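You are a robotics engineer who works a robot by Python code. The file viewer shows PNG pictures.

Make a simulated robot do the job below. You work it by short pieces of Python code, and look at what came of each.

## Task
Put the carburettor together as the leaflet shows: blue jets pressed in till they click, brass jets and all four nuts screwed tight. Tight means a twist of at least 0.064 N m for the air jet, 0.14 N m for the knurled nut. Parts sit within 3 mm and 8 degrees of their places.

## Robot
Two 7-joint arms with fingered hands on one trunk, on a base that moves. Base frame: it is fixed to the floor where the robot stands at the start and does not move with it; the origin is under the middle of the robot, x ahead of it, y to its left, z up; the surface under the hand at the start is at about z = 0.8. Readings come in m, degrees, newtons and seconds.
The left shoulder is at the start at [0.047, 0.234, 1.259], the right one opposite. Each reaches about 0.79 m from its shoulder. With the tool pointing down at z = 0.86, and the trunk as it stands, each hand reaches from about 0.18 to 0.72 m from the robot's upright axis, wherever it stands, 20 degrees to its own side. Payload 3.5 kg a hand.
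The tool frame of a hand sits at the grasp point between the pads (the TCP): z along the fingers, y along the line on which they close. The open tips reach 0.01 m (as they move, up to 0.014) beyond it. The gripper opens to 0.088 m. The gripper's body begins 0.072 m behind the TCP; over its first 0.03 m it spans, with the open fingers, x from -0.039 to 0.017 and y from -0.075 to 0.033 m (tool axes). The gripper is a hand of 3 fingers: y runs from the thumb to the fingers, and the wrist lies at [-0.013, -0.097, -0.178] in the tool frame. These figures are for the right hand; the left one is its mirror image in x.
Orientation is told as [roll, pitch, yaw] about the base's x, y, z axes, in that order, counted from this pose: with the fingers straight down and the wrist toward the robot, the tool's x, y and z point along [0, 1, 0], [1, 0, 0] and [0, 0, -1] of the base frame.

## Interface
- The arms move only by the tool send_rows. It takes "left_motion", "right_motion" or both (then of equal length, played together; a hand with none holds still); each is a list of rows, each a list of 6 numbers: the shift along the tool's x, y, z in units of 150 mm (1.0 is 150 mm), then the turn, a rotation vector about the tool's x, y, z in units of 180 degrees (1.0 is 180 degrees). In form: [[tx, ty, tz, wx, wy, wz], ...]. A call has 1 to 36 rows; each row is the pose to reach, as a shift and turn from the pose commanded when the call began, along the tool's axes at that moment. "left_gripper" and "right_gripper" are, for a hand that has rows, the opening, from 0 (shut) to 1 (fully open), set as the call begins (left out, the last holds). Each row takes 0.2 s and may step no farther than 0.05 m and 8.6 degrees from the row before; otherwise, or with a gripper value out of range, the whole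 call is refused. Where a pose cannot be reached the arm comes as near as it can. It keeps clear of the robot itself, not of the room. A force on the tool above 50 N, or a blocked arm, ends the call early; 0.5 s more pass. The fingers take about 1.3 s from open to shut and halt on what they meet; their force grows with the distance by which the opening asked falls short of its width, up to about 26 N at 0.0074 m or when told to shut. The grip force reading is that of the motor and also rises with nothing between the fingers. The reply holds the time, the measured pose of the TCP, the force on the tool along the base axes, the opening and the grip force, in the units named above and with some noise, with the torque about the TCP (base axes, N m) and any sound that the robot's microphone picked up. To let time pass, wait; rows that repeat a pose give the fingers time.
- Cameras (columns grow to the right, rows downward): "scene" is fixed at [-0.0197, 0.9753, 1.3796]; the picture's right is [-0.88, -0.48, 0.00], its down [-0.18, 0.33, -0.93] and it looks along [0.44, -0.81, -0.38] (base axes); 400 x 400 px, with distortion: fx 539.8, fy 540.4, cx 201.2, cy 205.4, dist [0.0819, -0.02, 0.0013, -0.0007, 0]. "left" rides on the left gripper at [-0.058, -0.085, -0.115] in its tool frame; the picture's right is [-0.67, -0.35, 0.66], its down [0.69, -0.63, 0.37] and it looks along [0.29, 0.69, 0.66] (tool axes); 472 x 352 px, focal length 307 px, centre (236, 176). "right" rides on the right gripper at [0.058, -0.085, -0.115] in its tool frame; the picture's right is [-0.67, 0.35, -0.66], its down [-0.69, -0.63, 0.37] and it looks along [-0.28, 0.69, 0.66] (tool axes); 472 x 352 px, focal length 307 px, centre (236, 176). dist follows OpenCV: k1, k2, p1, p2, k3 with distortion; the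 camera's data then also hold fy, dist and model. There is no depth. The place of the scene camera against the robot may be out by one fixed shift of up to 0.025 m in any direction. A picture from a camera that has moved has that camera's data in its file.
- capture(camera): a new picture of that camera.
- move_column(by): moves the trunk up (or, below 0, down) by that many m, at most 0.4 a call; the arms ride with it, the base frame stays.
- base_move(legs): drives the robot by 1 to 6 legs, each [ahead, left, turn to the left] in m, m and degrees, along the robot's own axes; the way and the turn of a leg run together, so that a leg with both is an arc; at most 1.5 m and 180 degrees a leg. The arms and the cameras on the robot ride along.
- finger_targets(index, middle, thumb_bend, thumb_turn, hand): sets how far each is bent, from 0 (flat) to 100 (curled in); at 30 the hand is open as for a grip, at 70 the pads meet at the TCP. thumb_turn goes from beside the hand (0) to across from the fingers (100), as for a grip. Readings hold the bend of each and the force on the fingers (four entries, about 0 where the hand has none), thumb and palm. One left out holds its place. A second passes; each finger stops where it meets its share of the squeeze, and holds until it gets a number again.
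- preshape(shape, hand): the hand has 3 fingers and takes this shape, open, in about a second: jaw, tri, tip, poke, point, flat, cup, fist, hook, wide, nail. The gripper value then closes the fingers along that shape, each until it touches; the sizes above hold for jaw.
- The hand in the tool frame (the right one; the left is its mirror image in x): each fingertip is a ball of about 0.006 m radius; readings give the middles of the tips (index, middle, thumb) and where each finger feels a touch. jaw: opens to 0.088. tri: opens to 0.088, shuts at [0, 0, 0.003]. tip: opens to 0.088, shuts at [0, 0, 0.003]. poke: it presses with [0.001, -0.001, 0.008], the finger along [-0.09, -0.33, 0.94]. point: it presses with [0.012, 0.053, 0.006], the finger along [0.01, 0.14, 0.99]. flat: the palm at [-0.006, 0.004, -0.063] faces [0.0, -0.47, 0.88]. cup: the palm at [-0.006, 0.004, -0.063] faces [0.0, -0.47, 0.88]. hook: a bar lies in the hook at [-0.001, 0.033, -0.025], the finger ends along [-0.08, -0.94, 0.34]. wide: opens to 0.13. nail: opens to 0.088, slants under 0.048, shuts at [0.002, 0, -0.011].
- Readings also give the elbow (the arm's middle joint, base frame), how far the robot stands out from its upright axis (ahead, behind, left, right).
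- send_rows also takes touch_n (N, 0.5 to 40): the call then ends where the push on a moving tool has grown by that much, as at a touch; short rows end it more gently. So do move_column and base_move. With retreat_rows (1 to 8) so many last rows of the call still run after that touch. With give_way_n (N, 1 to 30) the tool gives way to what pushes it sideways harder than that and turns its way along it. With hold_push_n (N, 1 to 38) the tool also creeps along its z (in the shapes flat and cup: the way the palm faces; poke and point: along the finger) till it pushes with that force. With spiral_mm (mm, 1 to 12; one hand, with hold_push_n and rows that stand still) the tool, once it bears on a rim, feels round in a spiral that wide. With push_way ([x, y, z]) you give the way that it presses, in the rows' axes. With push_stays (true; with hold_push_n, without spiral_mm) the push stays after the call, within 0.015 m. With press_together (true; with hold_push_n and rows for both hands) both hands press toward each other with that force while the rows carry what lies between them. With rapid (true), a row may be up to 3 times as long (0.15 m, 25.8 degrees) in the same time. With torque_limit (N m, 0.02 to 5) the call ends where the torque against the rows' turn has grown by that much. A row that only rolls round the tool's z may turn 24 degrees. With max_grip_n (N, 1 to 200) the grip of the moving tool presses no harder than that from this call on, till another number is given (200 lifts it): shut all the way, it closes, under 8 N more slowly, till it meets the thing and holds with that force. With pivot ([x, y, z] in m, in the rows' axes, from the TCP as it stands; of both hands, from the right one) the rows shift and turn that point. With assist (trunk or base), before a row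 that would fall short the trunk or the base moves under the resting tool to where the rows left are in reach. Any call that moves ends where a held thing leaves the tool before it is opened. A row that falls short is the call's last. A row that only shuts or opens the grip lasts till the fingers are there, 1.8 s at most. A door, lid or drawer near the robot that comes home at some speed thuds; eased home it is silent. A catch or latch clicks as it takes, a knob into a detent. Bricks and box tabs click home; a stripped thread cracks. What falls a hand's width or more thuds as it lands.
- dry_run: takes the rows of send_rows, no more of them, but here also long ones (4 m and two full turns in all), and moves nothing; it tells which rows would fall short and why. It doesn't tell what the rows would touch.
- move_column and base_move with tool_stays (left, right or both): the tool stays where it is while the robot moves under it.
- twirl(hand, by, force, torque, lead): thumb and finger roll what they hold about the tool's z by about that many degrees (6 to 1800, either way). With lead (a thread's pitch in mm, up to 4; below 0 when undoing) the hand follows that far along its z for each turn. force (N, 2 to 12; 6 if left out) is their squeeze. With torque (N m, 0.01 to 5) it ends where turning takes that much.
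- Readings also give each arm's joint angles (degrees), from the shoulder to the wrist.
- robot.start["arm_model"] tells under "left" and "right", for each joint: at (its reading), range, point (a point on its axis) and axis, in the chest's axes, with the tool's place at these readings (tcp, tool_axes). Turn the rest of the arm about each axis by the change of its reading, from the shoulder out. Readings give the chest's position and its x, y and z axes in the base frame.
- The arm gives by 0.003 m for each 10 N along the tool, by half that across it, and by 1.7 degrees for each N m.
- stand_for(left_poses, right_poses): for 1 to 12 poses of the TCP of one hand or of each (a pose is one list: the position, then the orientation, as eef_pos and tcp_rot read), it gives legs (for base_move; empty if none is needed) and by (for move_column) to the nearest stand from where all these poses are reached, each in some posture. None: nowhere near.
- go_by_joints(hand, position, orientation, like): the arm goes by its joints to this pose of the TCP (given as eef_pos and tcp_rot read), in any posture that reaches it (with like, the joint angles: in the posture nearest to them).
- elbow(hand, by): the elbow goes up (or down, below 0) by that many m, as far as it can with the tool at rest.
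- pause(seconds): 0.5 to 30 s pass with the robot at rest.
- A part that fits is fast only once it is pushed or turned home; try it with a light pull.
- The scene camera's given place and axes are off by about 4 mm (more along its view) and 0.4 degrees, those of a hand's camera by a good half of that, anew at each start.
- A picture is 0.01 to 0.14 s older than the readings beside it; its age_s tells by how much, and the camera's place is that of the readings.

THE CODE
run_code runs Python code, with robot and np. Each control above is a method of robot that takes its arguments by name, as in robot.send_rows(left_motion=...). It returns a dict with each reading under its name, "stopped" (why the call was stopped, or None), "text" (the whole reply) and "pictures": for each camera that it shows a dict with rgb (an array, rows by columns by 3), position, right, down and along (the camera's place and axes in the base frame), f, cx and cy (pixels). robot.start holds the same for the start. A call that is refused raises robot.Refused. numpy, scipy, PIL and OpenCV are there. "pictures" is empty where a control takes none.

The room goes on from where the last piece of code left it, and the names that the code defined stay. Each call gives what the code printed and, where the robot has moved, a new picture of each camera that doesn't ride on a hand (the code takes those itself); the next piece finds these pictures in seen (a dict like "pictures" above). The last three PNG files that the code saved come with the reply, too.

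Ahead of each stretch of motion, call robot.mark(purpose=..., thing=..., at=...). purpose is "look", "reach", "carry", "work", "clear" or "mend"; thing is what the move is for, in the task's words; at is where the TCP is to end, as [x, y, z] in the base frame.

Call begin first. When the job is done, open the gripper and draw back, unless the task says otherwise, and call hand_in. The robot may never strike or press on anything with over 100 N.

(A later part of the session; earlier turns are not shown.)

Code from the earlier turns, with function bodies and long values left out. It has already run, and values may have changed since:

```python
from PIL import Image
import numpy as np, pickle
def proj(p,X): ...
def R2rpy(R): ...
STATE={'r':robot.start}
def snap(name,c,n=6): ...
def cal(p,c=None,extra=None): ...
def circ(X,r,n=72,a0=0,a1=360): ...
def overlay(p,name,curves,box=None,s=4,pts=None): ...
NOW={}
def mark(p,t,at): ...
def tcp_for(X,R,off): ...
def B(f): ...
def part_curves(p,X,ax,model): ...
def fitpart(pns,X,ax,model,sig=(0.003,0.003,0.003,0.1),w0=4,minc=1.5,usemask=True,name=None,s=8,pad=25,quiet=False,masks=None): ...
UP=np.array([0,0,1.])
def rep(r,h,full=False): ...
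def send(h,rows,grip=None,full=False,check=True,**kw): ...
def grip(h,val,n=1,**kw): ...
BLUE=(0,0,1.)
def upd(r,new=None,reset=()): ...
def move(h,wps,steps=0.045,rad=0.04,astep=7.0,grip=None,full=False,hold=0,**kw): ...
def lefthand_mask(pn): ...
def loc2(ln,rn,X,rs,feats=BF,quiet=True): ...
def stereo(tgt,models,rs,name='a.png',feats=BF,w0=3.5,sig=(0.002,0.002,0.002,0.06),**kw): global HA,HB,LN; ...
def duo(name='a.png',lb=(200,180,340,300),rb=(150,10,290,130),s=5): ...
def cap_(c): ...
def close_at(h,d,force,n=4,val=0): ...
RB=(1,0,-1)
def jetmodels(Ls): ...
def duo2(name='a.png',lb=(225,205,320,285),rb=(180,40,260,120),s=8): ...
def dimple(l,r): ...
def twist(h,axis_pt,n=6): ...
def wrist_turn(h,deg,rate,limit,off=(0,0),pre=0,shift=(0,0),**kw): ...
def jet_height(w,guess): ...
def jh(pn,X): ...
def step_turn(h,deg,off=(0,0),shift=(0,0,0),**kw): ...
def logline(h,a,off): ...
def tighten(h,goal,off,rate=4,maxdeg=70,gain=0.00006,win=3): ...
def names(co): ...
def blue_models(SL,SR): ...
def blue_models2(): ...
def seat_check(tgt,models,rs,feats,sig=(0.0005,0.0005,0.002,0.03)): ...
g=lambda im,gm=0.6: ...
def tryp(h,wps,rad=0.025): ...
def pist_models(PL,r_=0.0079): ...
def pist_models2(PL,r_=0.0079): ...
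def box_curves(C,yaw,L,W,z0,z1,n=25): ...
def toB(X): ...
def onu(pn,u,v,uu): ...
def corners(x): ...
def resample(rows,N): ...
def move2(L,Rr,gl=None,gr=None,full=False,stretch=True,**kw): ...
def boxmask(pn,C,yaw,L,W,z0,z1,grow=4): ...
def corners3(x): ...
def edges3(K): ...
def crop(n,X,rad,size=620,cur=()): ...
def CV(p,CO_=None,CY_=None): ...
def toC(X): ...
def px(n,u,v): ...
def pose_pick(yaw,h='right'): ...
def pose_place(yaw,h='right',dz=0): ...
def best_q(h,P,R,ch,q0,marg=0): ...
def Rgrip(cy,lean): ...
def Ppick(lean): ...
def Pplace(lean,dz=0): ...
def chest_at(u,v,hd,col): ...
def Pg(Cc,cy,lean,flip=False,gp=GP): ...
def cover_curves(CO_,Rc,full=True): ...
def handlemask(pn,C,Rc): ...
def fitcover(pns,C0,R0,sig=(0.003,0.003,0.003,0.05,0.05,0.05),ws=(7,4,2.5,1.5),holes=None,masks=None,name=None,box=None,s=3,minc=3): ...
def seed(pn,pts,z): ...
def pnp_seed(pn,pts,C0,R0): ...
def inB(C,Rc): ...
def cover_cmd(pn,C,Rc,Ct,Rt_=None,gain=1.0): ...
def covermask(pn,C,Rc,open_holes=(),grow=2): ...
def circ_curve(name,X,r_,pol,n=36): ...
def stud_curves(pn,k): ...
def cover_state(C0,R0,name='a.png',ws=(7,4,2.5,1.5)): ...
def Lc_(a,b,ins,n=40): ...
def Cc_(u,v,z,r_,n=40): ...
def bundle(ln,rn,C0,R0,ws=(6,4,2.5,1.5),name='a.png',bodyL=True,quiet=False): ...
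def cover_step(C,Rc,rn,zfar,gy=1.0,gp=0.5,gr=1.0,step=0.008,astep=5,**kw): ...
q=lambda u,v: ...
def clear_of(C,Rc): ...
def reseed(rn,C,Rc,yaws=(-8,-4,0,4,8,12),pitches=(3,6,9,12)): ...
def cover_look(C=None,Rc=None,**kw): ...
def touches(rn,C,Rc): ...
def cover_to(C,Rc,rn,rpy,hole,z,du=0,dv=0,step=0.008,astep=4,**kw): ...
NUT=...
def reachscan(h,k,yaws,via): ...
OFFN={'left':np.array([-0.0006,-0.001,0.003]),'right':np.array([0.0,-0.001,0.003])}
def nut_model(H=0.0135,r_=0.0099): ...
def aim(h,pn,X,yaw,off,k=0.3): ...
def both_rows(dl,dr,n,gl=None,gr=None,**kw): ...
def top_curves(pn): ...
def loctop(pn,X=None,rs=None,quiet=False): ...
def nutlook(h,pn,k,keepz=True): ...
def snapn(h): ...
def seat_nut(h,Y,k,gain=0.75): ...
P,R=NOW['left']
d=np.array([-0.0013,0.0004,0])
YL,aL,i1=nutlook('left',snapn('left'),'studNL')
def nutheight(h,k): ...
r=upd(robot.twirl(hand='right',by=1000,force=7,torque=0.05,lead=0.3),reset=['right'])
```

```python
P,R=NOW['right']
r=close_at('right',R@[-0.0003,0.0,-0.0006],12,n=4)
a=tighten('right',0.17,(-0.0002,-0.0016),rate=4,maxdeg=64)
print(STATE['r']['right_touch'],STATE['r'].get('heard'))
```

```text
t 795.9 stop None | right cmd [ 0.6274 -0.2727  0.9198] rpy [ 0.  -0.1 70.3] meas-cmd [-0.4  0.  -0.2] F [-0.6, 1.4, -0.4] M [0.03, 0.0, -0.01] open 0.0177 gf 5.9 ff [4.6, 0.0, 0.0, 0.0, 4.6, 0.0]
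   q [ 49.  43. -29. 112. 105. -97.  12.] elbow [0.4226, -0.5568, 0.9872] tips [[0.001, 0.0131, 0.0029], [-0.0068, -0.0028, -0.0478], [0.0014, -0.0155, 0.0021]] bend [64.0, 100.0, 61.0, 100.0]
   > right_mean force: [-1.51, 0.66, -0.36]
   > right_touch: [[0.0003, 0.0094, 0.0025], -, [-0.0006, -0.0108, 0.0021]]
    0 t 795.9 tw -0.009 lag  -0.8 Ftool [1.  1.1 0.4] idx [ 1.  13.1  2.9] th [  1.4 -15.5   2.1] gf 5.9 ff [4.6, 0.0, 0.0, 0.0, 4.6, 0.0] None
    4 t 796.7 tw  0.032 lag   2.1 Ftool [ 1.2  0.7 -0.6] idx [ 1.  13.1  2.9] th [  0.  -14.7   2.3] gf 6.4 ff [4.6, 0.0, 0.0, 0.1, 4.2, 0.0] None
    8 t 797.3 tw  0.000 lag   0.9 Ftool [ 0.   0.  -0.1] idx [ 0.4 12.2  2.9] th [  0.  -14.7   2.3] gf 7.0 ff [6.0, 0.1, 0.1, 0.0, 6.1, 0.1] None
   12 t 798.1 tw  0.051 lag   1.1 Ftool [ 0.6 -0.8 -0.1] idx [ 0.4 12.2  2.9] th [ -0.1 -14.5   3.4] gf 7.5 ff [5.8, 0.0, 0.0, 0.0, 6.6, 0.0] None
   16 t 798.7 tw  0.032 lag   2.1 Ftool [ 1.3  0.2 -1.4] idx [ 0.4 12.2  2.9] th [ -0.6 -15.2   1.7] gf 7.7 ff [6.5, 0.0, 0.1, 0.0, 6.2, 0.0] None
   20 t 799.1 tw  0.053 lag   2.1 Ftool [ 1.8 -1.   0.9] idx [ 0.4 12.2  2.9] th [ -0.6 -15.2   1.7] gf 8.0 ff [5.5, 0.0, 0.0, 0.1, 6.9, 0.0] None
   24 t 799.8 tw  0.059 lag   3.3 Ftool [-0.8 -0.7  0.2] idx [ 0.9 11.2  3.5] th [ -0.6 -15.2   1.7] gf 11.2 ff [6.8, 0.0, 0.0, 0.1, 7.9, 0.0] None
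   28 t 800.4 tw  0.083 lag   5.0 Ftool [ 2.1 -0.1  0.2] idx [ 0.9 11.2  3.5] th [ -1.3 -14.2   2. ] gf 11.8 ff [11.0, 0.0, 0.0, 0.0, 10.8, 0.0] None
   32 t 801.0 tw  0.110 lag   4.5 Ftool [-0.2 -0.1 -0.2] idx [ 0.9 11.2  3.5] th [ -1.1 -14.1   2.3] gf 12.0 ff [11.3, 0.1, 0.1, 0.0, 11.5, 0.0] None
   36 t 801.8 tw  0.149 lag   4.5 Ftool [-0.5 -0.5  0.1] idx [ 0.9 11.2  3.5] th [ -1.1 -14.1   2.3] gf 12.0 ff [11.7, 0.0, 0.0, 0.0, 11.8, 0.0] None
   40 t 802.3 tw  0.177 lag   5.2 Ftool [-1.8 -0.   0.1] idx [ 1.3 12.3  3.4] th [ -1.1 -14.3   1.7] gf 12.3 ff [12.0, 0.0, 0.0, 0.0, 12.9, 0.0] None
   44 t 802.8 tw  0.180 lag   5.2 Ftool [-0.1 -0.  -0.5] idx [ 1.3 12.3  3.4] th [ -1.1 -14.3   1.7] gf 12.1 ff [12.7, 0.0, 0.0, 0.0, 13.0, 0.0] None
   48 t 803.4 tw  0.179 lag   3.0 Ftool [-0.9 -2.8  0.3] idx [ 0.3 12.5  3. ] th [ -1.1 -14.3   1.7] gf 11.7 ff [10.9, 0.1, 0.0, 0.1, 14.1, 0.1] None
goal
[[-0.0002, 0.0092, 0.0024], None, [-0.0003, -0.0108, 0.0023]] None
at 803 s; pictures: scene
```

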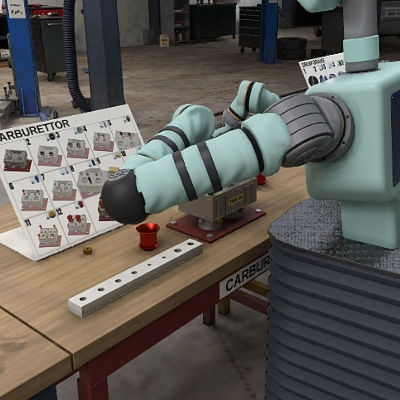

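```python
upd(STATE['r'],reset=['right'])
mark('clear','knurled nut, far right',NOW['right'][0])
r=grip('right',0.38,2)
mark('work','knurled nut, near left',NOW['left'][0]-[0,0,0.0035])
r=upd(robot.twirl(hand='left',by=1100,force=7,torque=0.05,lead=1.0),reset=['left']); rep(r,'left',True)
Y,Pt,Rt=nutheight('left','studNL')
```

```text
t 804.9 stop None | right cmd [ 0.6281 -0.2734  0.9201] rpy [-0.1 -0.1 22.7] meas-cmd [ 0.  -0.5  0.9] F [-0.2, 0.7, 0.3] M [-0.02, -0.03, 0.05] open 0.0344 gf 0.0 ff [0.1, 0.0, 0.0, 0.0, 0.0, 0.0]
   q [  50.   44.  -36.  126.   77. -107.   75.] elbow [0.4216, -0.5578, 0.9868] tips [[-0.0005, 0.0231, 0.0032], [-0.0082, -0.0022, -0.0397], [-0.0002, -0.0224, 0.0018]] bend [54.0, 93.0, 55.0, 100.0]
   > right_mean force: [-0.04, -0.6, -0.56]
t 864.2 stop None | left cmd [ 0.5383 -0.098   0.9209] rpy [  0.1   0.1 -78.1] meas-cmd [0. 0. 0.] F [-0.1, 0.1, -0.3] M [-0.03, -0.04, -0.01] open 0.0133 gf 0.1 ff [0.0, 0.0, 0.1, 0.0, 0.1, 0.0]
   q [ 56.  56. -47. 136.  92. -80.  34.] elbow [0.4962, 0.2806, 1.0407] tips [[-0.008, 0.0134, 0.0038], [0.0068, -0.0021, -0.0438], [0.0077, -0.0181, 0.0031]] bend [63.0, 96.0, 65.0, 100.0]
   > fingers rolled: 1067.0
   > strokes: 30
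Ln68 true-cmd [-0.4  1.4  0.3] [  0.17   0.2  -78.05]
  z [0.33 0.44 7.55]  z [0.32 0.44 7.55]  z [-0.03 -0.03 11.53]
  stud in tool [-0.71 -1.62 13.85]
at 864 s; pictures: scene, b.png
```

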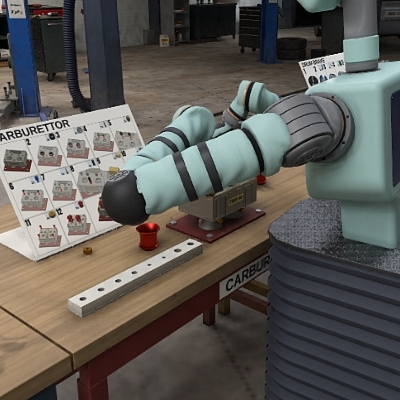

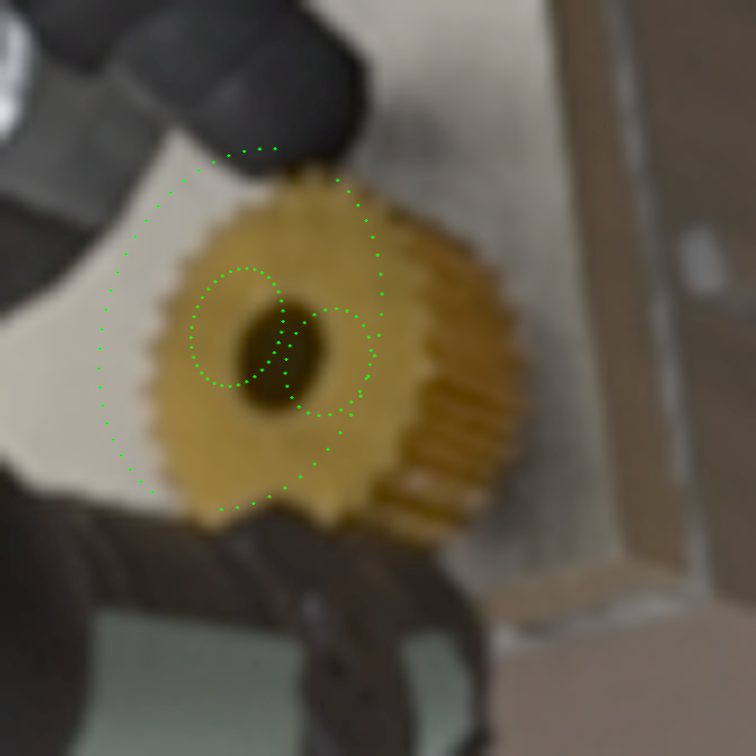

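```python
pn='Ln68'
def nut_full(): return [('c',0.0097,0.0135,-70,70,-1,(1.,0,0)),('c',0.0033,0.0135,0,360,1),('c',0.0099,0.0135,95,265,-1,RB),('c',0.0099,0.0035,-50,70,1,BLUE)]
Y,ax=fitpart([pn],B('studNL')+[0.0008,0.001,0.009],UP,nut_full(),sig=(0.002,0.002,0.002,0.15),w0=4,usemask=False,name='a.png',pad=14); print((Y-B('studNL'))*1e3)
Y2,ax2=fitpart(['Rn67'],B('studFR')+[0,0,0.008],UP,nut_full(),sig=(0.002,0.002,0.002,0.15),w0=4,usemask=False,name='b.png',pad=14); print((Y2-B('studFR'))*1e3)
rn=snapn('right'); snap('S3','scene',12); print(proj(cal(rn),B('studNL')),proj(cal('S3'),B('studNL')))
Image.fromarray(np.hstack([overlay(rn,None,[circ(B('studNL')+[0,0,0.008],0.01,20)],s=2),overlay('S3',None,[],box=(170,150,258,238),s=8)])).save('c.png')
```

```text
part [ 0.5375 -0.0948  0.9071] tilt [-1.5   1.18] sd [0.36 0.38 0.49] [0.67 0.59] [(17, 0.14), (36, -0.04), (27, 0.0), (14, 0.08)]
[0.612  0.3667 7.7152]
part [ 0.6285 -0.274   0.9072] tilt [-4.56  2.57] sd [0.52 0.4  0.6 ] [0.73 0.75] [(18, 0.02), (36, 0.03), (20, -0.01), (5, 0.08)]
[ 0.8326 -0.1354  7.8313]
[[-264.0884 -102.4544]] [[211.339  197.6608]]
at 864 s; pictures: a.png, b.png, c.png
```

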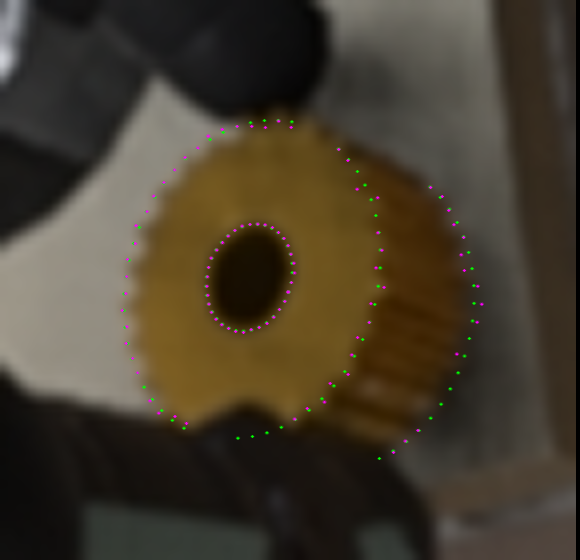

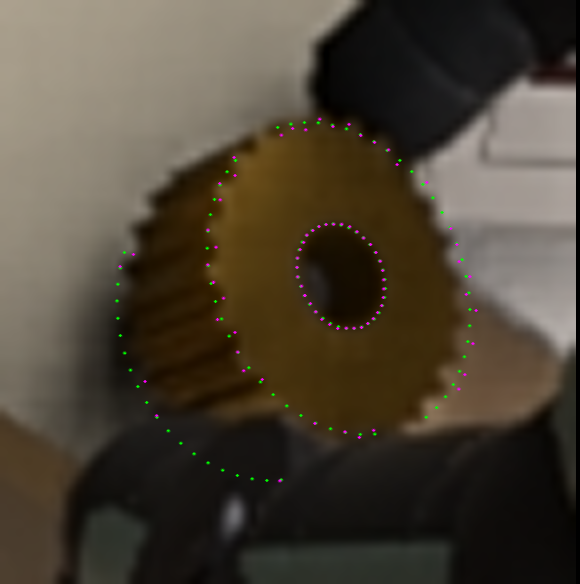

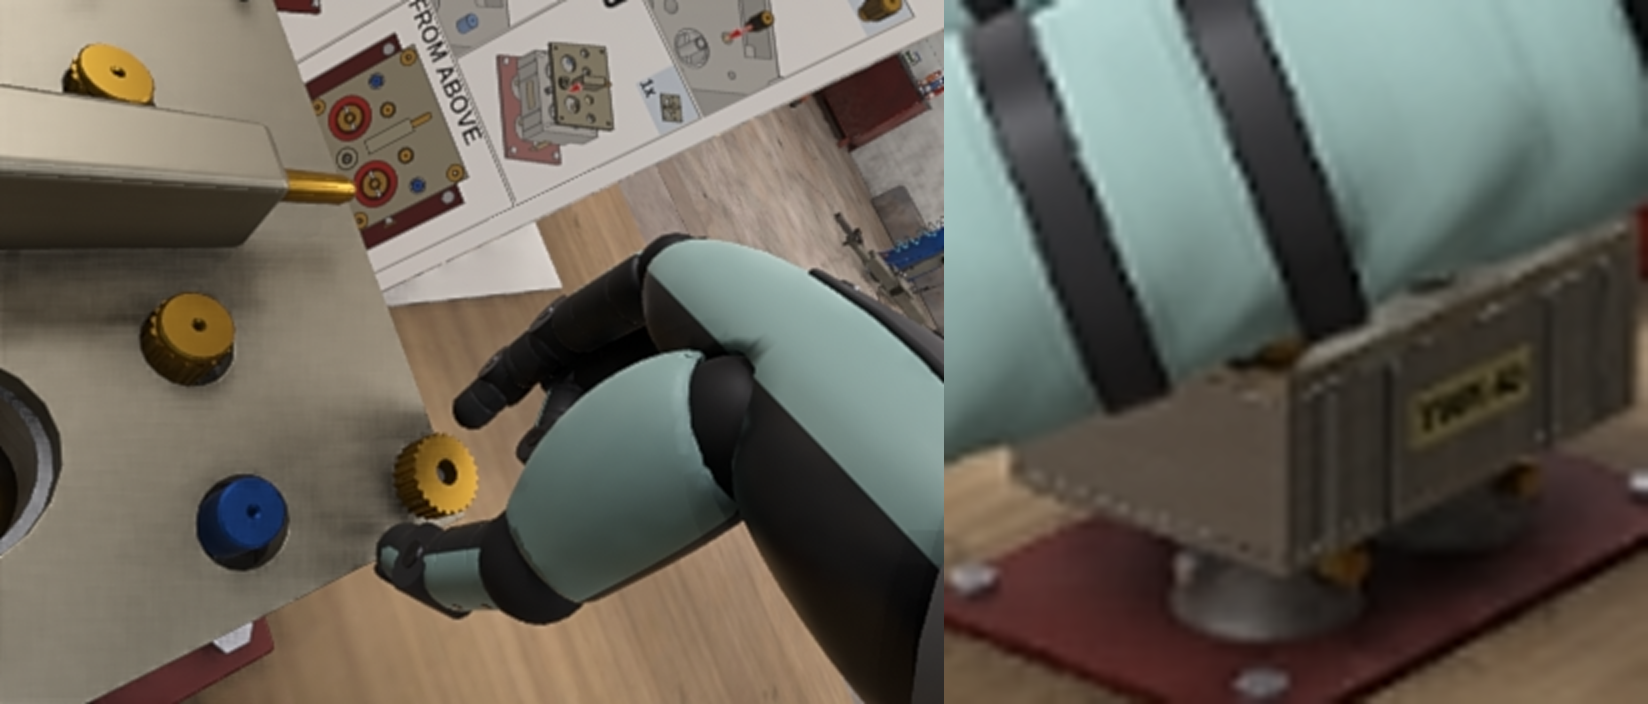

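```python
r=upd(robot.twirl(hand='left',by=600,force=7,torque=0.05,lead=1.0),reset=['left']); rep(r,'left',True)
def nutheight(h,k,name='a.png'):
    pn=snapn(h); Pt,Rt=loctop(pn,B(k)+[0,0,0.009],quiet=True)
    Y,ax=fitpart([pn],B(k)+[0,0,0.0085],UP,nut_full()[:3],sig=(0.0003,0.0003,0.003,0.002),w0=5,usemask=False,quiet=True)
    print('  nut',np.round((Y-B(k))*1e3,2),'stud in tool',np.round(Rt.T@(B(k)+[0,0,0.008]-Pt)*1e3,2))
    p=cal(pn); uv=proj(p,Y)[0]
    im=overlay(pn,None,[c[0] for c in part_curves(p,Y,ax,nut_model())],box=np.r_[np.round(uv)-42,np.round(uv)+42],s=9)
    Image.fromarray(g(im,0.5)).save(name); return Y,Pt,Rt
Y,Pt,Rt=nutheight('left','studNL')
```

```text
t 875.6 stop the twist at the wrist rose to the torque asked for | left cmd [ 0.5381 -0.0976  0.9197] rpy [  0.1   0.1 -78.1] meas-cmd [0. 0. 0.] F [-0.6, -0.7, -0.5] M [0.0, -0.03, 0.01] open 0.0189 gf 0.2 ff [0.1, 0.1, 0.1, 0.0, 0.0, 0.0]
   q [ 56.  56. -48. 136.  92. -80.  34.] elbow [0.4962, 0.2806, 1.0407] tips [[-0.006, 0.0138, 0.0039], [0.0075, -0.0014, -0.0426], [0.0056, -0.0188, 0.003]] bend [63.0, 96.0, 64.0, 100.0]
   > left_mean force: [-0.02, 0.91, -0.01]
   > fingers rolled: 132.0
   > strokes: 4
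   > stopped: the twist at the wrist rose to the torque asked for
Ln70 true-cmd [-0.2  0.5  0.7] [  0.09   0.15 -78.03]
  nut [0.23 0.48 7.29] stud in tool [-0.61 -2.06 13.06]
at 876 s; pictures: scene, a.png
```

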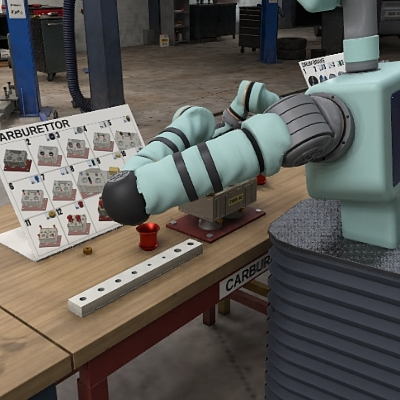

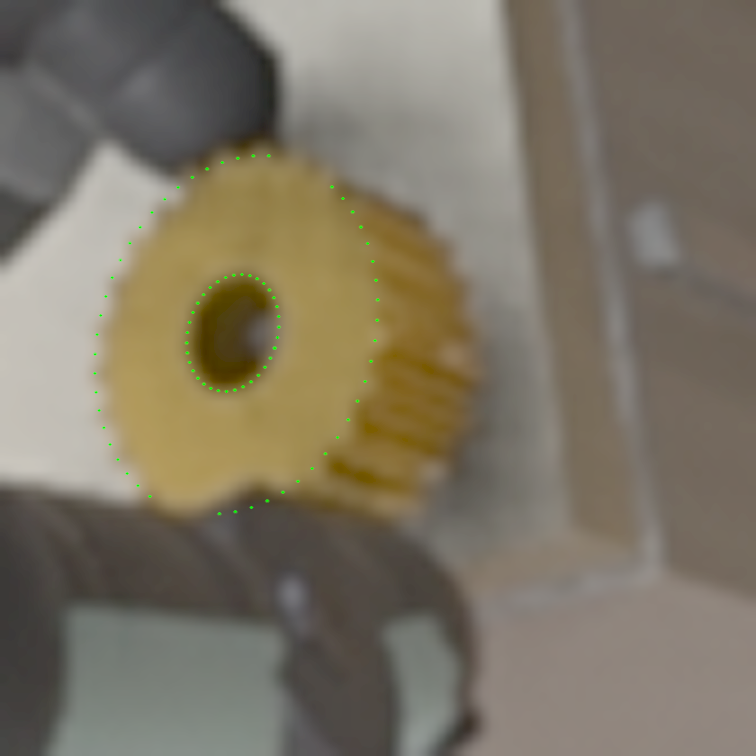

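```python
P,R=NOW['left']
row=[float(x) for x in np.r_[np.array([0,-0.0004,0.0006])/0.15,0,0,0]]
r=send('left',[row],0.29,True,False)
r=close_at('left',np.zeros(3),12,n=6)
a=tighten('left',0.17,(-0.0006,-0.0016),rate=4,maxdeg=64)
print(STATE['r']['left_touch'],STATE['r'].get('heard'))
```

```text
t 876.3 stop None | left cmd [ 0.538  -0.0972  0.9191] rpy [  0.1   0.1 -78.1] meas-cmd [-0.2  0.4  1.6] F [-0.5, -0.3, -0.6] M [-0.01, -0.04, 0.0] open 0.0263 gf 0.0 ff [0.0, 0.1, 0.0, 0.0, 0.0, 0.0]
   q [ 56.  56. -47. 136.  92. -80.  34.] elbow [0.4936, 0.2806, 1.0422] tips [[-0.0003, 0.0178, 0.0034], [0.0076, -0.0031, -0.0402], [-0.0005, -0.0186, 0.0023]] bend [58.0, 93.0, 57.0, 100.0]
t 878.4 stop None | left cmd [ 0.538  -0.0972  0.9191] rpy [  0.1   0.1 -78.1] meas-cmd [0.7 0.3 0.3] F [3.1, 2.7, 0.4] M [-0.02, -0.02, 0.03] open 0.0141 gf 12.2 ff [10.7, 0.1, 0.1, 0.0, 11.2, 0.1]
   q [ 56.  56. -47. 136.  92. -80.  34.] elbow [0.4936, 0.2806, 1.0422] tips [[-0.0004, 0.0105, 0.0028], [0.008, -0.0015, -0.0497], [0.0012, -0.0154, 0.0017]] bend [65.0, 100.0, 62.0, 100.0]
   > left_mean force: [1.04, 0.88, 0.13]
   > left_touch: [[-0.0022, 0.0073, 0.0028], -, [-0.0014, -0.0113, 0.002]]
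    0 t 878.4 tw  0.037 lag  -3.5 Ftool [ 3.6 -2.  -0.4] idx [-0.4 10.5  2.8] th [  1.2 -15.4   1.7] gf 12.2 ff [10.7, 0.1, 0.1, 0.0, 11.2, 0.1] None
    4 t 879.0 tw  0.004 lag  -0.2 Ftool [ 1.6 -1.6 -1.1] idx [-0.4 10.5  2.8] th [ -0.3 -15.    3.2] gf 11.7 ff [11.5, 0.0, 0.0, 0.0, 11.5, 0.1] None
    8 t 880.2 tw -0.009 lag  -0.2 Ftool [-0.5 -2.5 -2.3] idx [-0.4 10.5  2.8] th [ -0.3 -15.    3.2] gf 12.0 ff [10.9, 0.0, 0.0, 0.0, 12.2, 0.0] None
   12 t 880.6 tw -0.030 lag   0.4 Ftool [-0.8 -2.8 -0.8] idx [-0.4 10.5  2.8] th [ -0.6 -15.    4.2] gf 12.0 ff [9.8, 0.1, 0.0, 0.0, 12.3, 0.0] None
   16 t 881.2 tw  0.061 lag   5.1 Ftool [-0.6 -2.8 -2. ] idx [0.4 9.3 2.9] th [ -1.8 -15.2   2.1] gf 11.9 ff [9.2, 0.0, 0.0, 0.0, 11.6, 0.1] None
   20 t 881.8 tw -0.007 lag   3.2 Ftool [ 1.6 -0.5 -1.5] idx [-0.3 11.4  3.5] th [ -1.8 -15.2   2.1] gf 12.5 ff [10.6, 0.1, 0.0, 0.0, 11.1, 0.1] None
   24 t 882.5 tw  0.070 lag   3.2 Ftool [-0.2 -0.5 -2.4] idx [-0.3 11.4  3.5] th [ -1.8 -15.2   2.1] gf 12.4 ff [10.5, 0.1, 0.0, 0.0, 11.6, 0.0] None
   28 t 883.0 tw  0.059 lag   4.7 Ftool [-1.4 -2.  -1.5] idx [-0.3 11.4  3.5] th [ -2.5 -15.2   2.7] gf 11.5 ff [10.7, 0.0, 0.0, 0.0, 12.2, 0.0] None
   32 t 883.5 tw  0.092 lag   4.7 Ftool [ 0.2 -2.  -2.6] idx [-0.3 11.4  3.5] th [ -2.5 -15.2   2.7] gf 12.4 ff [10.6, 0.1, 0.0, 0.0, 12.2, 0.0] None
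   36 t 884.2 tw  0.108 lag   3.5 Ftool [-1.5 -0.6 -1.1] idx [-0.9 11.1  2.2] th [ -2.5 -15.2   2.7] gf 11.7 ff [11.6, 0.0, 0.0, 0.1, 13.1, 0.1] None
   40 t 884.8 tw  0.160 lag   3.5 Ftool [-0.6 -0.8 -0.8] idx [-0.9 11.1  2.2] th [ -2.5 -15.2   2.7] gf 11.9 ff [11.4, 0.0, 0.1, 0.0, 12.9, 0.0] None
   44 t 885.4 tw  0.152 lag  -2.2 Ftool [ 1.2 -0.7 -1.1] idx [-0.9 11.1  2.2] th [  0.1 -15.3   2. ] gf 11.9 ff [12.3, 0.0, 0.0, 0.0, 11.7, 0.0] None
   48 t 886.0 tw  0.150 lag  -2.2 Ftool [-0.5 -1.1 -1.4] idx [-0.9 11.1  2.2] th [  0.1 -15.3   2. ] gf 12.5 ff [11.9, 0.0, 0.1, 0.0, 13.0, 0.0] None
   52 t 886.6 tw  0.037 lag -13.0 Ftool [ 5.3  2.2 -0.7] idx [-0.9 11.1  2.2] th [  4.8 -13.5   1.8] gf 12.6 ff [10.2, 0.0, 0.1, 0.0, 7.1, 0.1] None
   56 t 887.0 tw  0.067 lag -14.3 Ftool [ 4.2 -0.2 -1. ] idx [-0.8 10.4  2.1] th [  5.2 -13.2   1.9] gf 12.3 ff [10.3, 0.0, 0.1, 0.0, 9.1, 0.0] None
   60 t 887.6 tw  0.060 lag  -8.7 Ftool [ 6.5  0.3 -1.8] idx [-0.7 10.3  2.9] th [  2.9 -13.1   2. ] gf 12.3 ff [11.3, 0.0, 0.0, 0.1, 9.6, 0.0] None
   64 t 888.0 tw  0.030 lag  -6.2 Ftool [ 6.5  0.1 -0.4] idx [-0.5  9.8  2.8] th [  2.  -13.3   2.1] gf 11.7 ff [10.6, 0.0, 0.0, 0.1, 9.7, 0.1] None
[[-0.0022, 0.0081, 0.0029], None, [0.0011, -0.0089, 0.0022]] None
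at 888 s; pictures: scene
```

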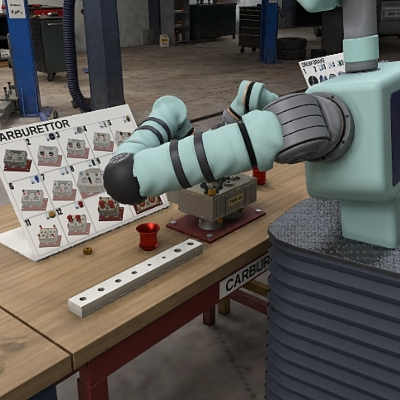

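```python
upd(STATE['r'],reset=['left'])
r=grip('left',0.33,2)
P,R=NOW['left']
Tn=tcp_for(B('studNL')+[0,0,0.008+0.0098],-100,[-0.0006,-0.0016,0.003])+[0.0002,-0.0007,-0.0005]
r=move('left',[(Tn,-100)],0.04,astep=7.4,full=True)
Y,Pt,Rt=nutheight('left','studNL'); dT=Rt.T@(B('studNL')+[0,0,0.008]-Pt)-[-0.0006,-0.0016,0.0128]; print(dT*1e3)
```

```text
t 889.9 stop None | left cmd [ 0.5391 -0.0989  0.9174] rpy [   0.1   -0.1 -141.7] meas-cmd [-1.   0.6  1.5] F [0.4, -0.2, -0.2] M [-0.01, 0.01, 0.02] open 0.031 gf 0.1 ff [0.0, 0.0, 0.0, 0.0, 0.1, 0.0]
   q [  66.   46.  -52.  112.  139. -101.  -31.] elbow [0.5345, 0.2231, 1.0494] tips [[0.0005, 0.0219, 0.0025], [0.008, -0.0042, -0.0399], [0.0, -0.0205, 0.0013]] bend [56.0, 94.0, 56.0, 100.0]
   > left_mean force: [1.06, -0.95, 0.63]
t 892.6 stop None | left cmd [ 0.5371 -0.0972  0.9199] rpy [  -0.     0.1 -100.1] meas-cmd [-1.2  1.3  0.9] F [0.3, 0.0, -0.1] M [-0.02, 0.0, 0.01] open 0.0309 gf 0.0 ff [0.0, 0.1, 0.1, 0.1, 0.0, 0.1]
   q [ 59.  56. -49. 128. 110. -78.   4.] elbow [0.5011, 0.274, 1.0506] tips [[0.0005, 0.0219, 0.0025], [0.0074, -0.0033, -0.0395], [0.0, -0.0205, 0.0013]] bend [56.0, 93.0, 56.0, 100.0]
Ln71 true-cmd [-0.9  1.9  1.1] [  -0.12    0.28 -100.3 ]
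  nut [0.15 0.23 7.  ] stud in tool [ 0.75 -0.17 13.67]
[1.3539 1.4319 0.8704]
at 893 s; pictures: scene, a.png
```

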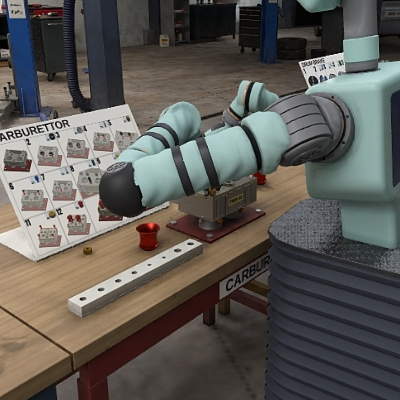

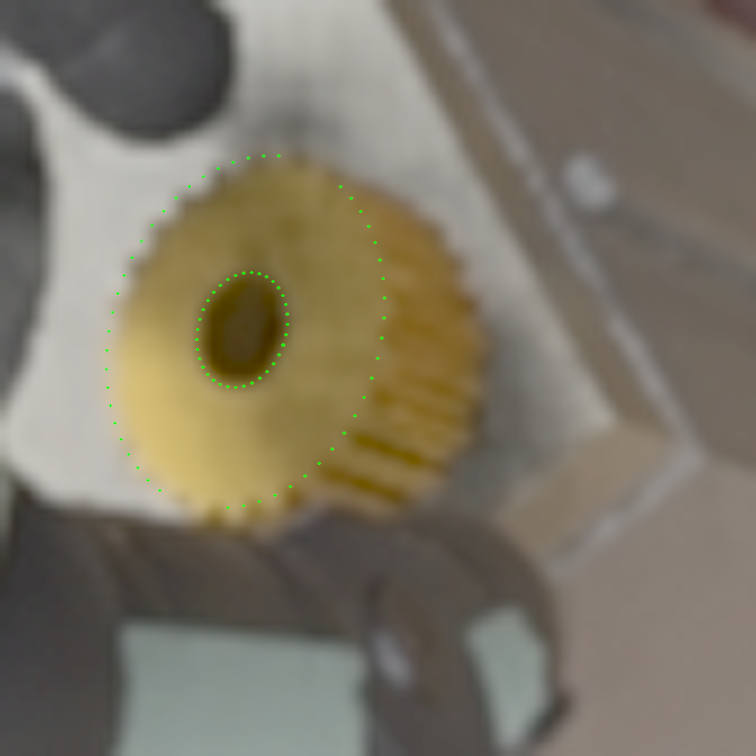

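```python
import inspect
mark('work','knurled nut',NOW['left'][0])
R=NOW['left'][1]
close_at('left',R@np.array([0.001,0.001,0.0006]),14,n=6)
a=tighten('left',0.168,(-0.0006,-0.0016),rate=4,maxdeg=44)
upd(STATE['r'],reset=['left']); rep(STATE['r'],'left',True)
```

```text
t 894.3 stop None | left cmd [ 0.5375 -0.0979  0.9195] rpy [  -0.     0.1 -100.2] meas-cmd [-1.5  1.8  0.8] F [0.0, -0.3, -0.4] M [0.01, 0.02, -0.01] open 0.0167 gf 6.5 ff [5.4, 0.0, 0.0, 0.0, 5.2, 0.0]
   q [ 59.  56. -49. 128. 110. -78.   4.] elbow [0.503, 0.2744, 1.0491] tips [[0.0005, 0.0121, 0.0032], [0.0076, -0.0033, -0.0435], [0.0003, -0.0155, 0.0024]] bend [65.0, 96.0, 62.0, 100.0]
   > left_mean force: [-0.37, -0.12, 0.14]
   > left_touch: [[-0.0007, 0.0078, 0.0034], -, [-0.0014, -0.0106, 0.0017]]
    0 t 894.3 tw -0.010 lag   0.4 Ftool [0.1 0.3 0.4] idx [ 0.5 12.1  3.2] th [  0.3 -15.5   2.4] gf 6.5 ff [5.4, 0.0, 0.0, 0.0, 5.2, 0.0] None
    4 t 895.0 tw -0.020 lag   0.6 Ftool [0.2 0.6 0.3] idx [ 0.5 12.1  3.2] th [  0.2 -14.8   1.4] gf 6.2 ff [5.2, 0.1, 0.0, 0.0, 4.9, 0.0] None
    8 t 895.5 tw -0.009 lag   2.9 Ftool [ 0.9  0.1 -0.7] idx [ 0.5 12.1  3.2] th [ -0.9 -15.3   1.8] gf 6.3 ff [5.3, 0.0, 0.0, 0.0, 4.8, 0.0] None
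   12 t 895.9 tw  0.031 lag   2.9 Ftool [ 1.1  0.8 -1.1] idx [ 0.5 12.1  3.2] th [ -0.9 -15.3   1.8] gf 6.3 ff [5.6, 0.1, 0.0, 0.1, 4.9, 0.0] None
   16 t 896.6 tw  0.058 lag   0.6 Ftool [-1.1  0.8 -1.3] idx [-0.6 11.7  3.6] th [ -0.9 -15.3   1.8] gf 10.0 ff [6.1, 0.1, 0.0, 0.0, 6.3, 0.1] None
   20 t 897.2 tw  0.059 lag   4.5 Ftool [-0.5 -0.3  0.3] idx [ 0.  11.2  3.7] th [ -2.  -14.3   2.2] gf 14.7 ff [12.5, 0.0, 0.0, 0.1, 12.7, 0.1] None
   24 t 897.9 tw  0.048 lag   7.6 Ftool [-1.3  0.3  0.5] idx [ 0.  11.2  3.7] th [ -3.4 -14.3   1.9] gf 14.7 ff [12.6, 0.0, 0.1, 0.0, 13.2, 0.0] None
   28 t 898.5 tw  0.141 lag   4.3 Ftool [ 1.   0.3 -0. ] idx [ 0.  11.2  3.7] th [ -1.9 -14.2   2.7] gf 14.2 ff [13.9, 0.0, 0.0, 0.0, 13.3, 0.1] None
   32 t 899.4 tw  0.159 lag   4.3 Ftool [-1.3 -1.3  0.6] idx [ 0.  11.2  3.7] th [ -1.9 -14.2   2.7] gf 14.0 ff [13.6, 0.1, 0.0, 0.0, 14.7, 0.0] None
   36 t 900.1 tw  0.148 lag   5.0 Ftool [-1.7 -2.1 -1. ] idx [ 0.  11.2  3.7] th [ -2.3 -14.9   2. ] gf 13.9 ff [12.8, 0.1, 0.0, 0.0, 15.2, 0.1] None
   40 t 900.7 tw  0.067 lag  -1.8 Ftool [-8.6 -1.2 -0.9] idx [-1.  10.7  3. ] th [ -0.2 -15.2   2. ] gf 13.7 ff [11.0, 0.0, 0.0, 0.1, 15.2, 0.0] None
   44 t 901.2 tw  0.142 lag   0.7 Ftool [-11.5  -0.9  -1. ] idx [-1.  10.7  3. ] th [ -1.3 -15.3   1.4] gf 14.3 ff [11.3, 0.0, 0.1, 0.1, 16.9, 0.0] None
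abort
t 901.2 stop None | left cmd [ 0.5337 -0.094   0.9207] rpy [  -0.3    0.  -144.4] meas-cmd [0. 0. 0.] F [-6.0, 9.9, 1.0] M [0.06, 0.04, 0.16] open 0.014 gf 14.3 ff [11.3, 0.0, 0.1, 0.1, 16.9, 0.0]
   q [  68.   47.  -54.  112.  141. -101.  -33.] elbow [0.5381, 0.2207, 1.0589] tips [[-0.001, 0.0107, 0.003], [0.0067, -0.0013, -0.0491], [-0.0013, -0.0153, 0.0014]] bend [67.0, 100.0, 62.0, 100.0]
   > left_touch: [[0.0002, 0.0076, 0.0038], -, [0.0004, -0.0112, 0.0027]]
at 901 s; pictures: scene
```

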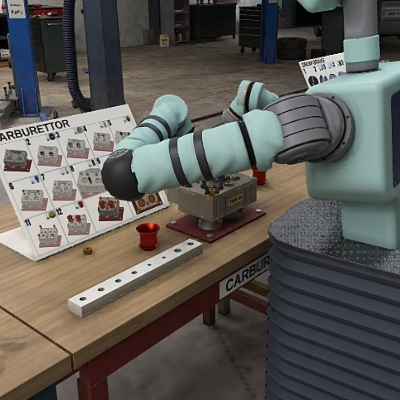

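```python
print(robot.start['arm_model']['left'])
mark('work','knurled nut',NOW['left'][0])
r=grip('left',0.36,2)
upd(r,reset=['left']); rep(r,'left',True)
Y,Pt,Rt=nutheight('left','studNL'); print(Pt,R2rpy(Rt))
```

```text
{'at': [94.39, 37.33, -61.98, 102.67, 102.33, -118.2, 120.71], 'range': [[-66.0, 170.0], [-23.0, 147.0], [-147.0, 147.0], [2.0, 144.0], [-164.0, 164.0], [-164.0, 164.0], [-172.0, 172.0]], 'point': [[0.0375, 0.1743, 0.0009], [0.0574, 0.2354, 0.0214], [0.1419, 0.2632, 0.0369], [0.3469, 0.3011, 0.0797], [0.3799, 0.214, 0.1027], [0.3906, 0.0232, 0.1383], [0.4261, 0.0232, 0.0962]], 'axis': [[0.0005, -0.9557, -0.2945], [-0.0784, -0.2936, 0.9527], [-0.9358, -0.3079, -0.1719], [0.2307, -0.1659, -0.9588], [-0.055, 0.9816, -0.1831], [-0.892, 0.4413, -0.0982], [-0.6447, 0.0004, 0.7645]], 'slides': [False, False, False, False, False, False, False], 'tcp': [0.4971, 0.0104, -0.0339], 'tool_axes': [[-0.001, 1.0, -0.0014], [0.9985, 0.001, 0.0548], [0.0548, -0.0013, -0.9985]]}
t 903.1 stop None | left cmd [ 0.5337 -0.094   0.9207] rpy [  -0.3    0.  -144.4] meas-cmd [ 1.  -1.4 -0.4] F [-0.8, -0.1, -0.1] M [0.02, 0.01, -0.01] open 0.0321 gf 0.0 ff [0.0, 0.0, 0.0, 0.0, 0.1, 0.0]
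   q [  68.   47.  -54.  112.  141. -101.  -33.] elbow [0.5381, 0.2207, 1.0589] tips [[-0.0004, 0.022, 0.003], [0.0062, -0.003, -0.0403], [0.0006, -0.0232, 0.0027]] bend [55.0, 93.0, 56.0, 100.0]
   > left_mean force: [-1.2, 2.15, 0.44]
t 903.1 stop None | left cmd [ 0.5347 -0.0954  0.9203] rpy [  -0.3    0.  -144.3] meas-cmd [0. 0. 0.] F [-0.8, -0.1, -0.1] M [0.02, 0.01, -0.01] open 0.0321 gf 0.0 ff [0.0, 0.0, 0.0, 0.0, 0.1, 0.0]
   q [  68.   47.  -54.  112.  141. -101.  -33.] elbow [0.5381, 0.2207, 1.0589] tips [[-0.0004, 0.022, 0.003], [0.0062, -0.003, -0.0403], [0.0006, -0.0232, 0.0027]] bend [55.0, 93.0, 56.0, 100.0]
   > left_mean force: [-1.2, 2.15, 0.44]
Ln72 true-cmd [-0.3 -0.2 -0.2] [  -0.4     0.09 -144.37]
  nut [-0.32  0.07  6.86] stud in tool [ 1.1  -2.2  12.67]
[ 0.5345 -0.0956  0.92  ] [  -0.4022    0.0859 -144.3711]
at 903 s; pictures: scene, a.png
```

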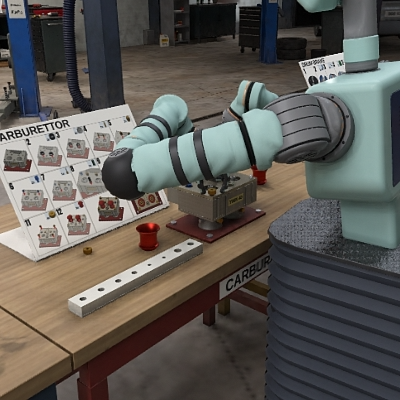

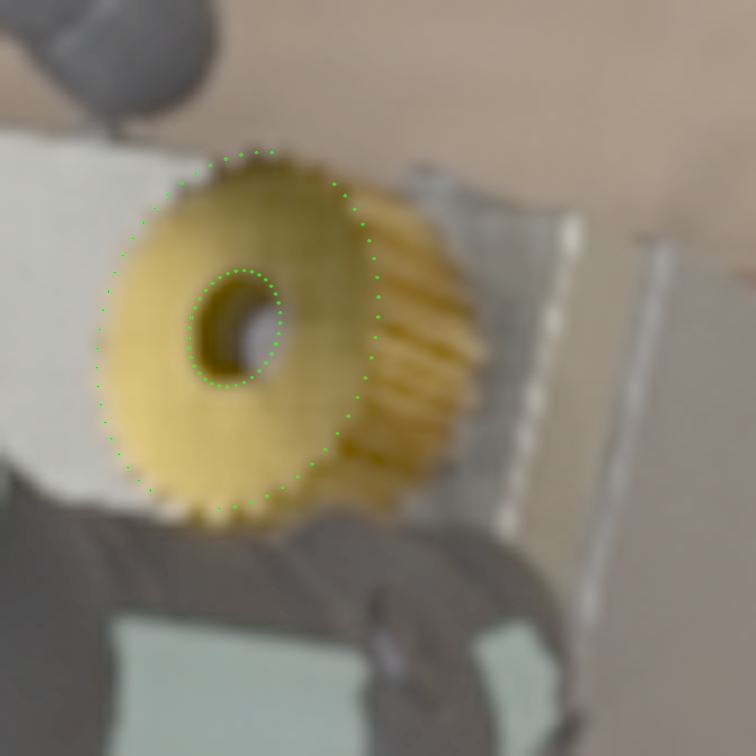

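```python
pn='Ln72'
X=B('studNL')+[0,0,0.008]; off=np.array([-0.0006,-0.0016,0.0125])
Pc,Rc=aim('left',pn,X,-88,off)
print(Pc,R2rpy(Rc))
mark('reach','knurled nut',Pc)
r=move('left',[(Pc,Rc)],0.01,astep=7.4,full=True)
Y,Pt,Rt=nutheight('left','studNL'); print(Pt,R2rpy(Rt))
```

```text
[ 0.5377 -0.0966  0.92  ] [  0.0825  -0.0681 -87.9497]
t 910.0 stop None | left cmd [ 0.538  -0.0966  0.9201] rpy [  0.1  -0.1 -88. ] meas-cmd [1.1 0.  0.3] F [0.0, -0.4, 0.0] M [0.0, 0.03, 0.04] open 0.0321 gf 0.0 ff [0.0, 0.0, 0.0, 0.0, 0.0, 0.1]
   q [ 59.  58. -51. 133.  99. -74.  19.] elbow [0.4996, 0.2816, 1.0583] tips [[-0.0004, 0.022, 0.003], [0.0062, -0.003, -0.0403], [0.0006, -0.0232, 0.0027]] bend [55.0, 93.0, 56.0, 100.0]
Ln73 true-cmd [ 0.7 -0.   1.6] [  0.23  -0.28 -88.08]
  nut [0.02 0.34 7.55] stud in tool [-1.82 -1.6  14.36]
[ 0.5387 -0.0966  0.9217] [  0.2328  -0.2834 -88.0806]
at 910 s; pictures: scene, a.png
```

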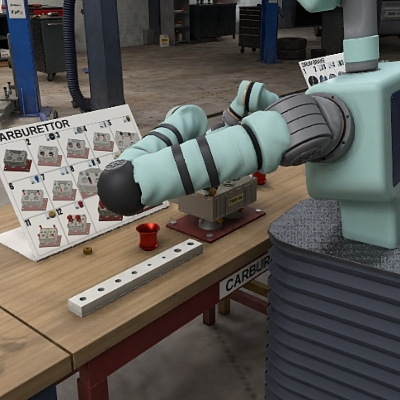

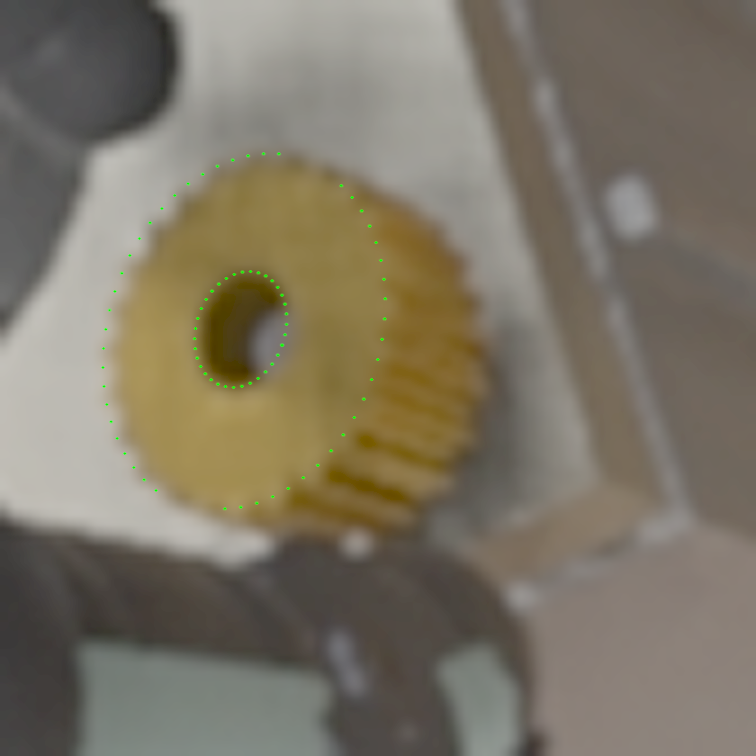

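```python
mark('work','knurled nut',NOW['left'][0])
R=NOW['left'][1]
r=close_at('left',R@np.array([-0.0008,0.0,0.0016]),17,n=10)
print(r['left_gripper_force'])
if r['left_gripper_force']<12:
    r=robot.pause(seconds=1.5); STATE['r']=r; print(r['left_gripper_force'],r['left_finger forces'])
a=tighten('left',0.172,(-0.0006,-0.0016),rate=4,maxdeg=40)
upd(STATE['r'],reset=['left']); rep(STATE['r'],'left',True)
```

```text
t 912.3 stop None | left cmd [ 0.5374 -0.0967  0.9186] rpy [  0.1  -0.1 -88. ] meas-cmd [ 0.7 -0.5  0.7] F [0.6, 0.4, -0.4] M [-0.03, -0.02, 0.03] open 0.0119 gf 7.6 ff [7.0, 0.1, 0.0, 0.1, 7.2, 0.1]
   q [ 59.  58. -51. 133.  98. -74.  19.] elbow [0.4984, 0.2816, 1.0579] tips [[-0.0007, 0.0098, 0.0037], [0.0075, -0.0028, -0.0472], [-0.0005, -0.0166, 0.0033]] bend [65.0, 99.0, 62.0, 100.0]
   > left_mean force: [0.26, 0.1, 0.24]
   > left_touch: [[-0.0017, 0.0075, 0.0052], -, [0.0004, -0.012, 0.0032]]
7.6
7.6 [7.3, 0.0, 0.1, 0.0, 7.6, 0.0]
    0 t 913.8 tw  0.009 lag  -0.4 Ftool [-0.7  0.5 -0.4] idx [-0.7  9.8  3.7] th [ -0.5 -16.6   3.3] gf 7.6 ff [7.3, 0.0, 0.1, 0.0, 7.6, 0.0] None
    4 t 914.5 tw  0.024 lag  -0.4 Ftool [ 2.1 -1.8  0.2] idx [-0.7  9.8  3.7] th [ -0.5 -16.6   3.3] gf 10.0 ff [7.3, 0.1, 0.0, 0.0, 7.8, 0.0] None
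    8 t 915.2 tw  0.060 lag  -3.8 Ftool [ 5.9 -0.4 -0.3] idx [-1.  10.   2.4] th [  0.6 -14.4   2.2] gf 16.9 ff [16.0, 0.0, 0.1, 0.0, 13.8, 0.0] None
   12 t 915.9 tw  0.070 lag   0.5 Ftool [ 6.2 -0.7  0.5] idx [0.  9.9 3.2] th [ -0.2 -14.8   1. ] gf 17.2 ff [16.2, 0.0, 0.0, 0.0, 15.0, 0.1] None
   16 t 916.5 tw  0.060 lag  -0.7 Ftool [ 5.5 -1.8 -0.8] idx [-1.1  8.9  3.8] th [ -0.8 -15.3   2.8] gf 17.1 ff [15.8, 0.0, 0.1, 0.0, 14.6, 0.1] None
   20 t 917.0 tw  0.080 lag   4.0 Ftool [ 6.3  0.8 -0.2] idx [0.1 9.7 3.6] th [ -1.6 -14.9   2. ] gf 17.2 ff [17.1, 0.1, 0.1, 0.0, 14.1, 0.0] None
   24 t 917.5 tw  0.097 lag   7.5 Ftool [ 3.7 -1.4  0. ] idx [0.  9.7 3.1] th [ -3.1 -14.    2.2] gf 16.8 ff [16.1, 0.0, 0.0, 0.1, 14.3, 0.0] None
   28 t 918.2 tw  0.133 lag   5.9 Ftool [ 7.  -2.3  0.4] idx [ 0.5 10.6  2.6] th [ -2.2 -15.4   1.9] gf 17.5 ff [17.9, 0.1, 0.0, 0.0, 16.2, 0.0] None
   32 t 918.9 tw  0.075 lag -17.9 Ftool [10.4  3.  -0.3] idx [-1.6  8.2  2.2] th [  4.3 -10.1   0.9] gf 17.2 ff [12.8, 0.1, 0.1, 0.0, 9.4, 0.0] None
abort
t 918.9 stop None | left cmd [ 0.5424 -0.1006  0.9177] rpy [   0.5   -0.1 -119.7] meas-cmd [0. 0. 0.] F [7.5, -7.8, 0.3] M [-0.04, -0.02, 0.06] open 0.0118 gf 17.2 ff [12.8, 0.1, 0.1, 0.0, 9.4, 0.0]
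   q [ 63.  52. -51. 120. 124. -85. -17.] elbow [0.5201, 0.2536, 1.0534] tips [[-0.0016, 0.0082, 0.0022], [0.0076, -0.002, -0.0502], [0.0043, -0.0101, 0.0009]] bend [69.0, 100.0, 64.0, 100.0]
   > left_touch: [[-0.0035, 0.0062, 0.0019], -, [0.001, -0.0065, 0.0008]]
at 919 s; pictures: scene
```

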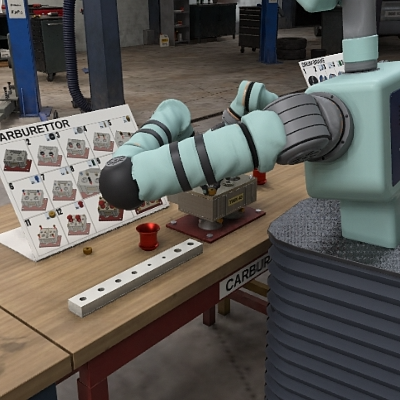

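```python
mark('clear','knurled nut',NOW['left'][0])
r=grip('left',0.40,2); upd(r,reset=['left']); rep(r,'left',True)
Y,Pt,Rt=nutheight('left','studNL'); print(Pt,R2rpy(Rt))
HG=0.0095
YL,YR=-60,-10
TL=tcp_for(NUT['nut1']+[0,0,HG],YL,OFFN['left']); TR=tcp_for(NUT['nut4']+[0,0,HG],YR,OFFN['right'])
Pl,Rl=NOW['left']; Pr,Rr_=NOW['right']
WL=[(Pl+[0,0,0.035],Rl),(np.r_[TL[:2]+[-0.03,-0.03],0.95],YL),(TL+[0,0,0.03],YL)]
WR=[(Pr+[0,0,0.035],Rr_),(np.r_[TR[:2]+[-0.01,0.06],0.95],YR),(TR+[0,0,0.03],YR)]
print(tryp('left',WL),tryp('right',WR))
print(tryp('left',WL+[(TL,YL)]),tryp('right',WR+[(TR,YR)]))
```

```text
t 920.8 stop None | left cmd [ 0.5424 -0.1006  0.9177] rpy [   0.5   -0.1 -119.7] meas-cmd [-0.7  1.4  1.1] F [-0.2, -0.3, 1.0] M [-0.02, 0.01, -0.01] open 0.0359 gf 0.1 ff [0.3, 0.0, 0.0, 0.1, 0.0, 0.0]
   q [ 63.  52. -52. 120. 125. -85. -17.] elbow [0.5197, 0.2531, 1.0516] tips [[0.0008, 0.0231, 0.0035], [0.0069, -0.0033, -0.0402], [0.0001, -0.0246, 0.0027]] bend [54.0, 93.0, 52.0, 100.0]
   > left_mean force: [0.58, -5.28, 0.36]
t 920.8 stop None | left cmd [ 0.5418 -0.0992  0.9188] rpy [   0.4   -0.2 -120. ] meas-cmd [0. 0. 0.] F [-0.2, -0.3, 1.0] M [-0.02, 0.01, -0.01] open 0.0359 gf 0.1 ff [0.3, 0.0, 0.0, 0.1, 0.0, 0.0]
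   q [ 63.  52. -52. 120. 125. -85. -17.] elbow [0.5197, 0.2531, 1.0516] tips [[0.0008, 0.0231, 0.0035], [0.0069, -0.0033, -0.0402], [0.0001, -0.0246, 0.0027]] bend [54.0, 93.0, 52.0, 100.0]
   > left_mean force: [0.58, -5.28, 0.36]
Ln74 true-cmd [0.2 0.5 0.5] [   0.33   -0.19 -119.97]
  nut [0.02 0.05 7.16] stud in tool [-6.23 -0.62 11.87]
[ 0.5419 -0.0987  0.9192] [   0.333    -0.1927 -119.9684]
(9, 'every row is in reach') (10, 'every row is in reach')
(9, 'every row is in reach') (11, 'every row is in reach')
at 921 s; pictures: scene, a.png
```

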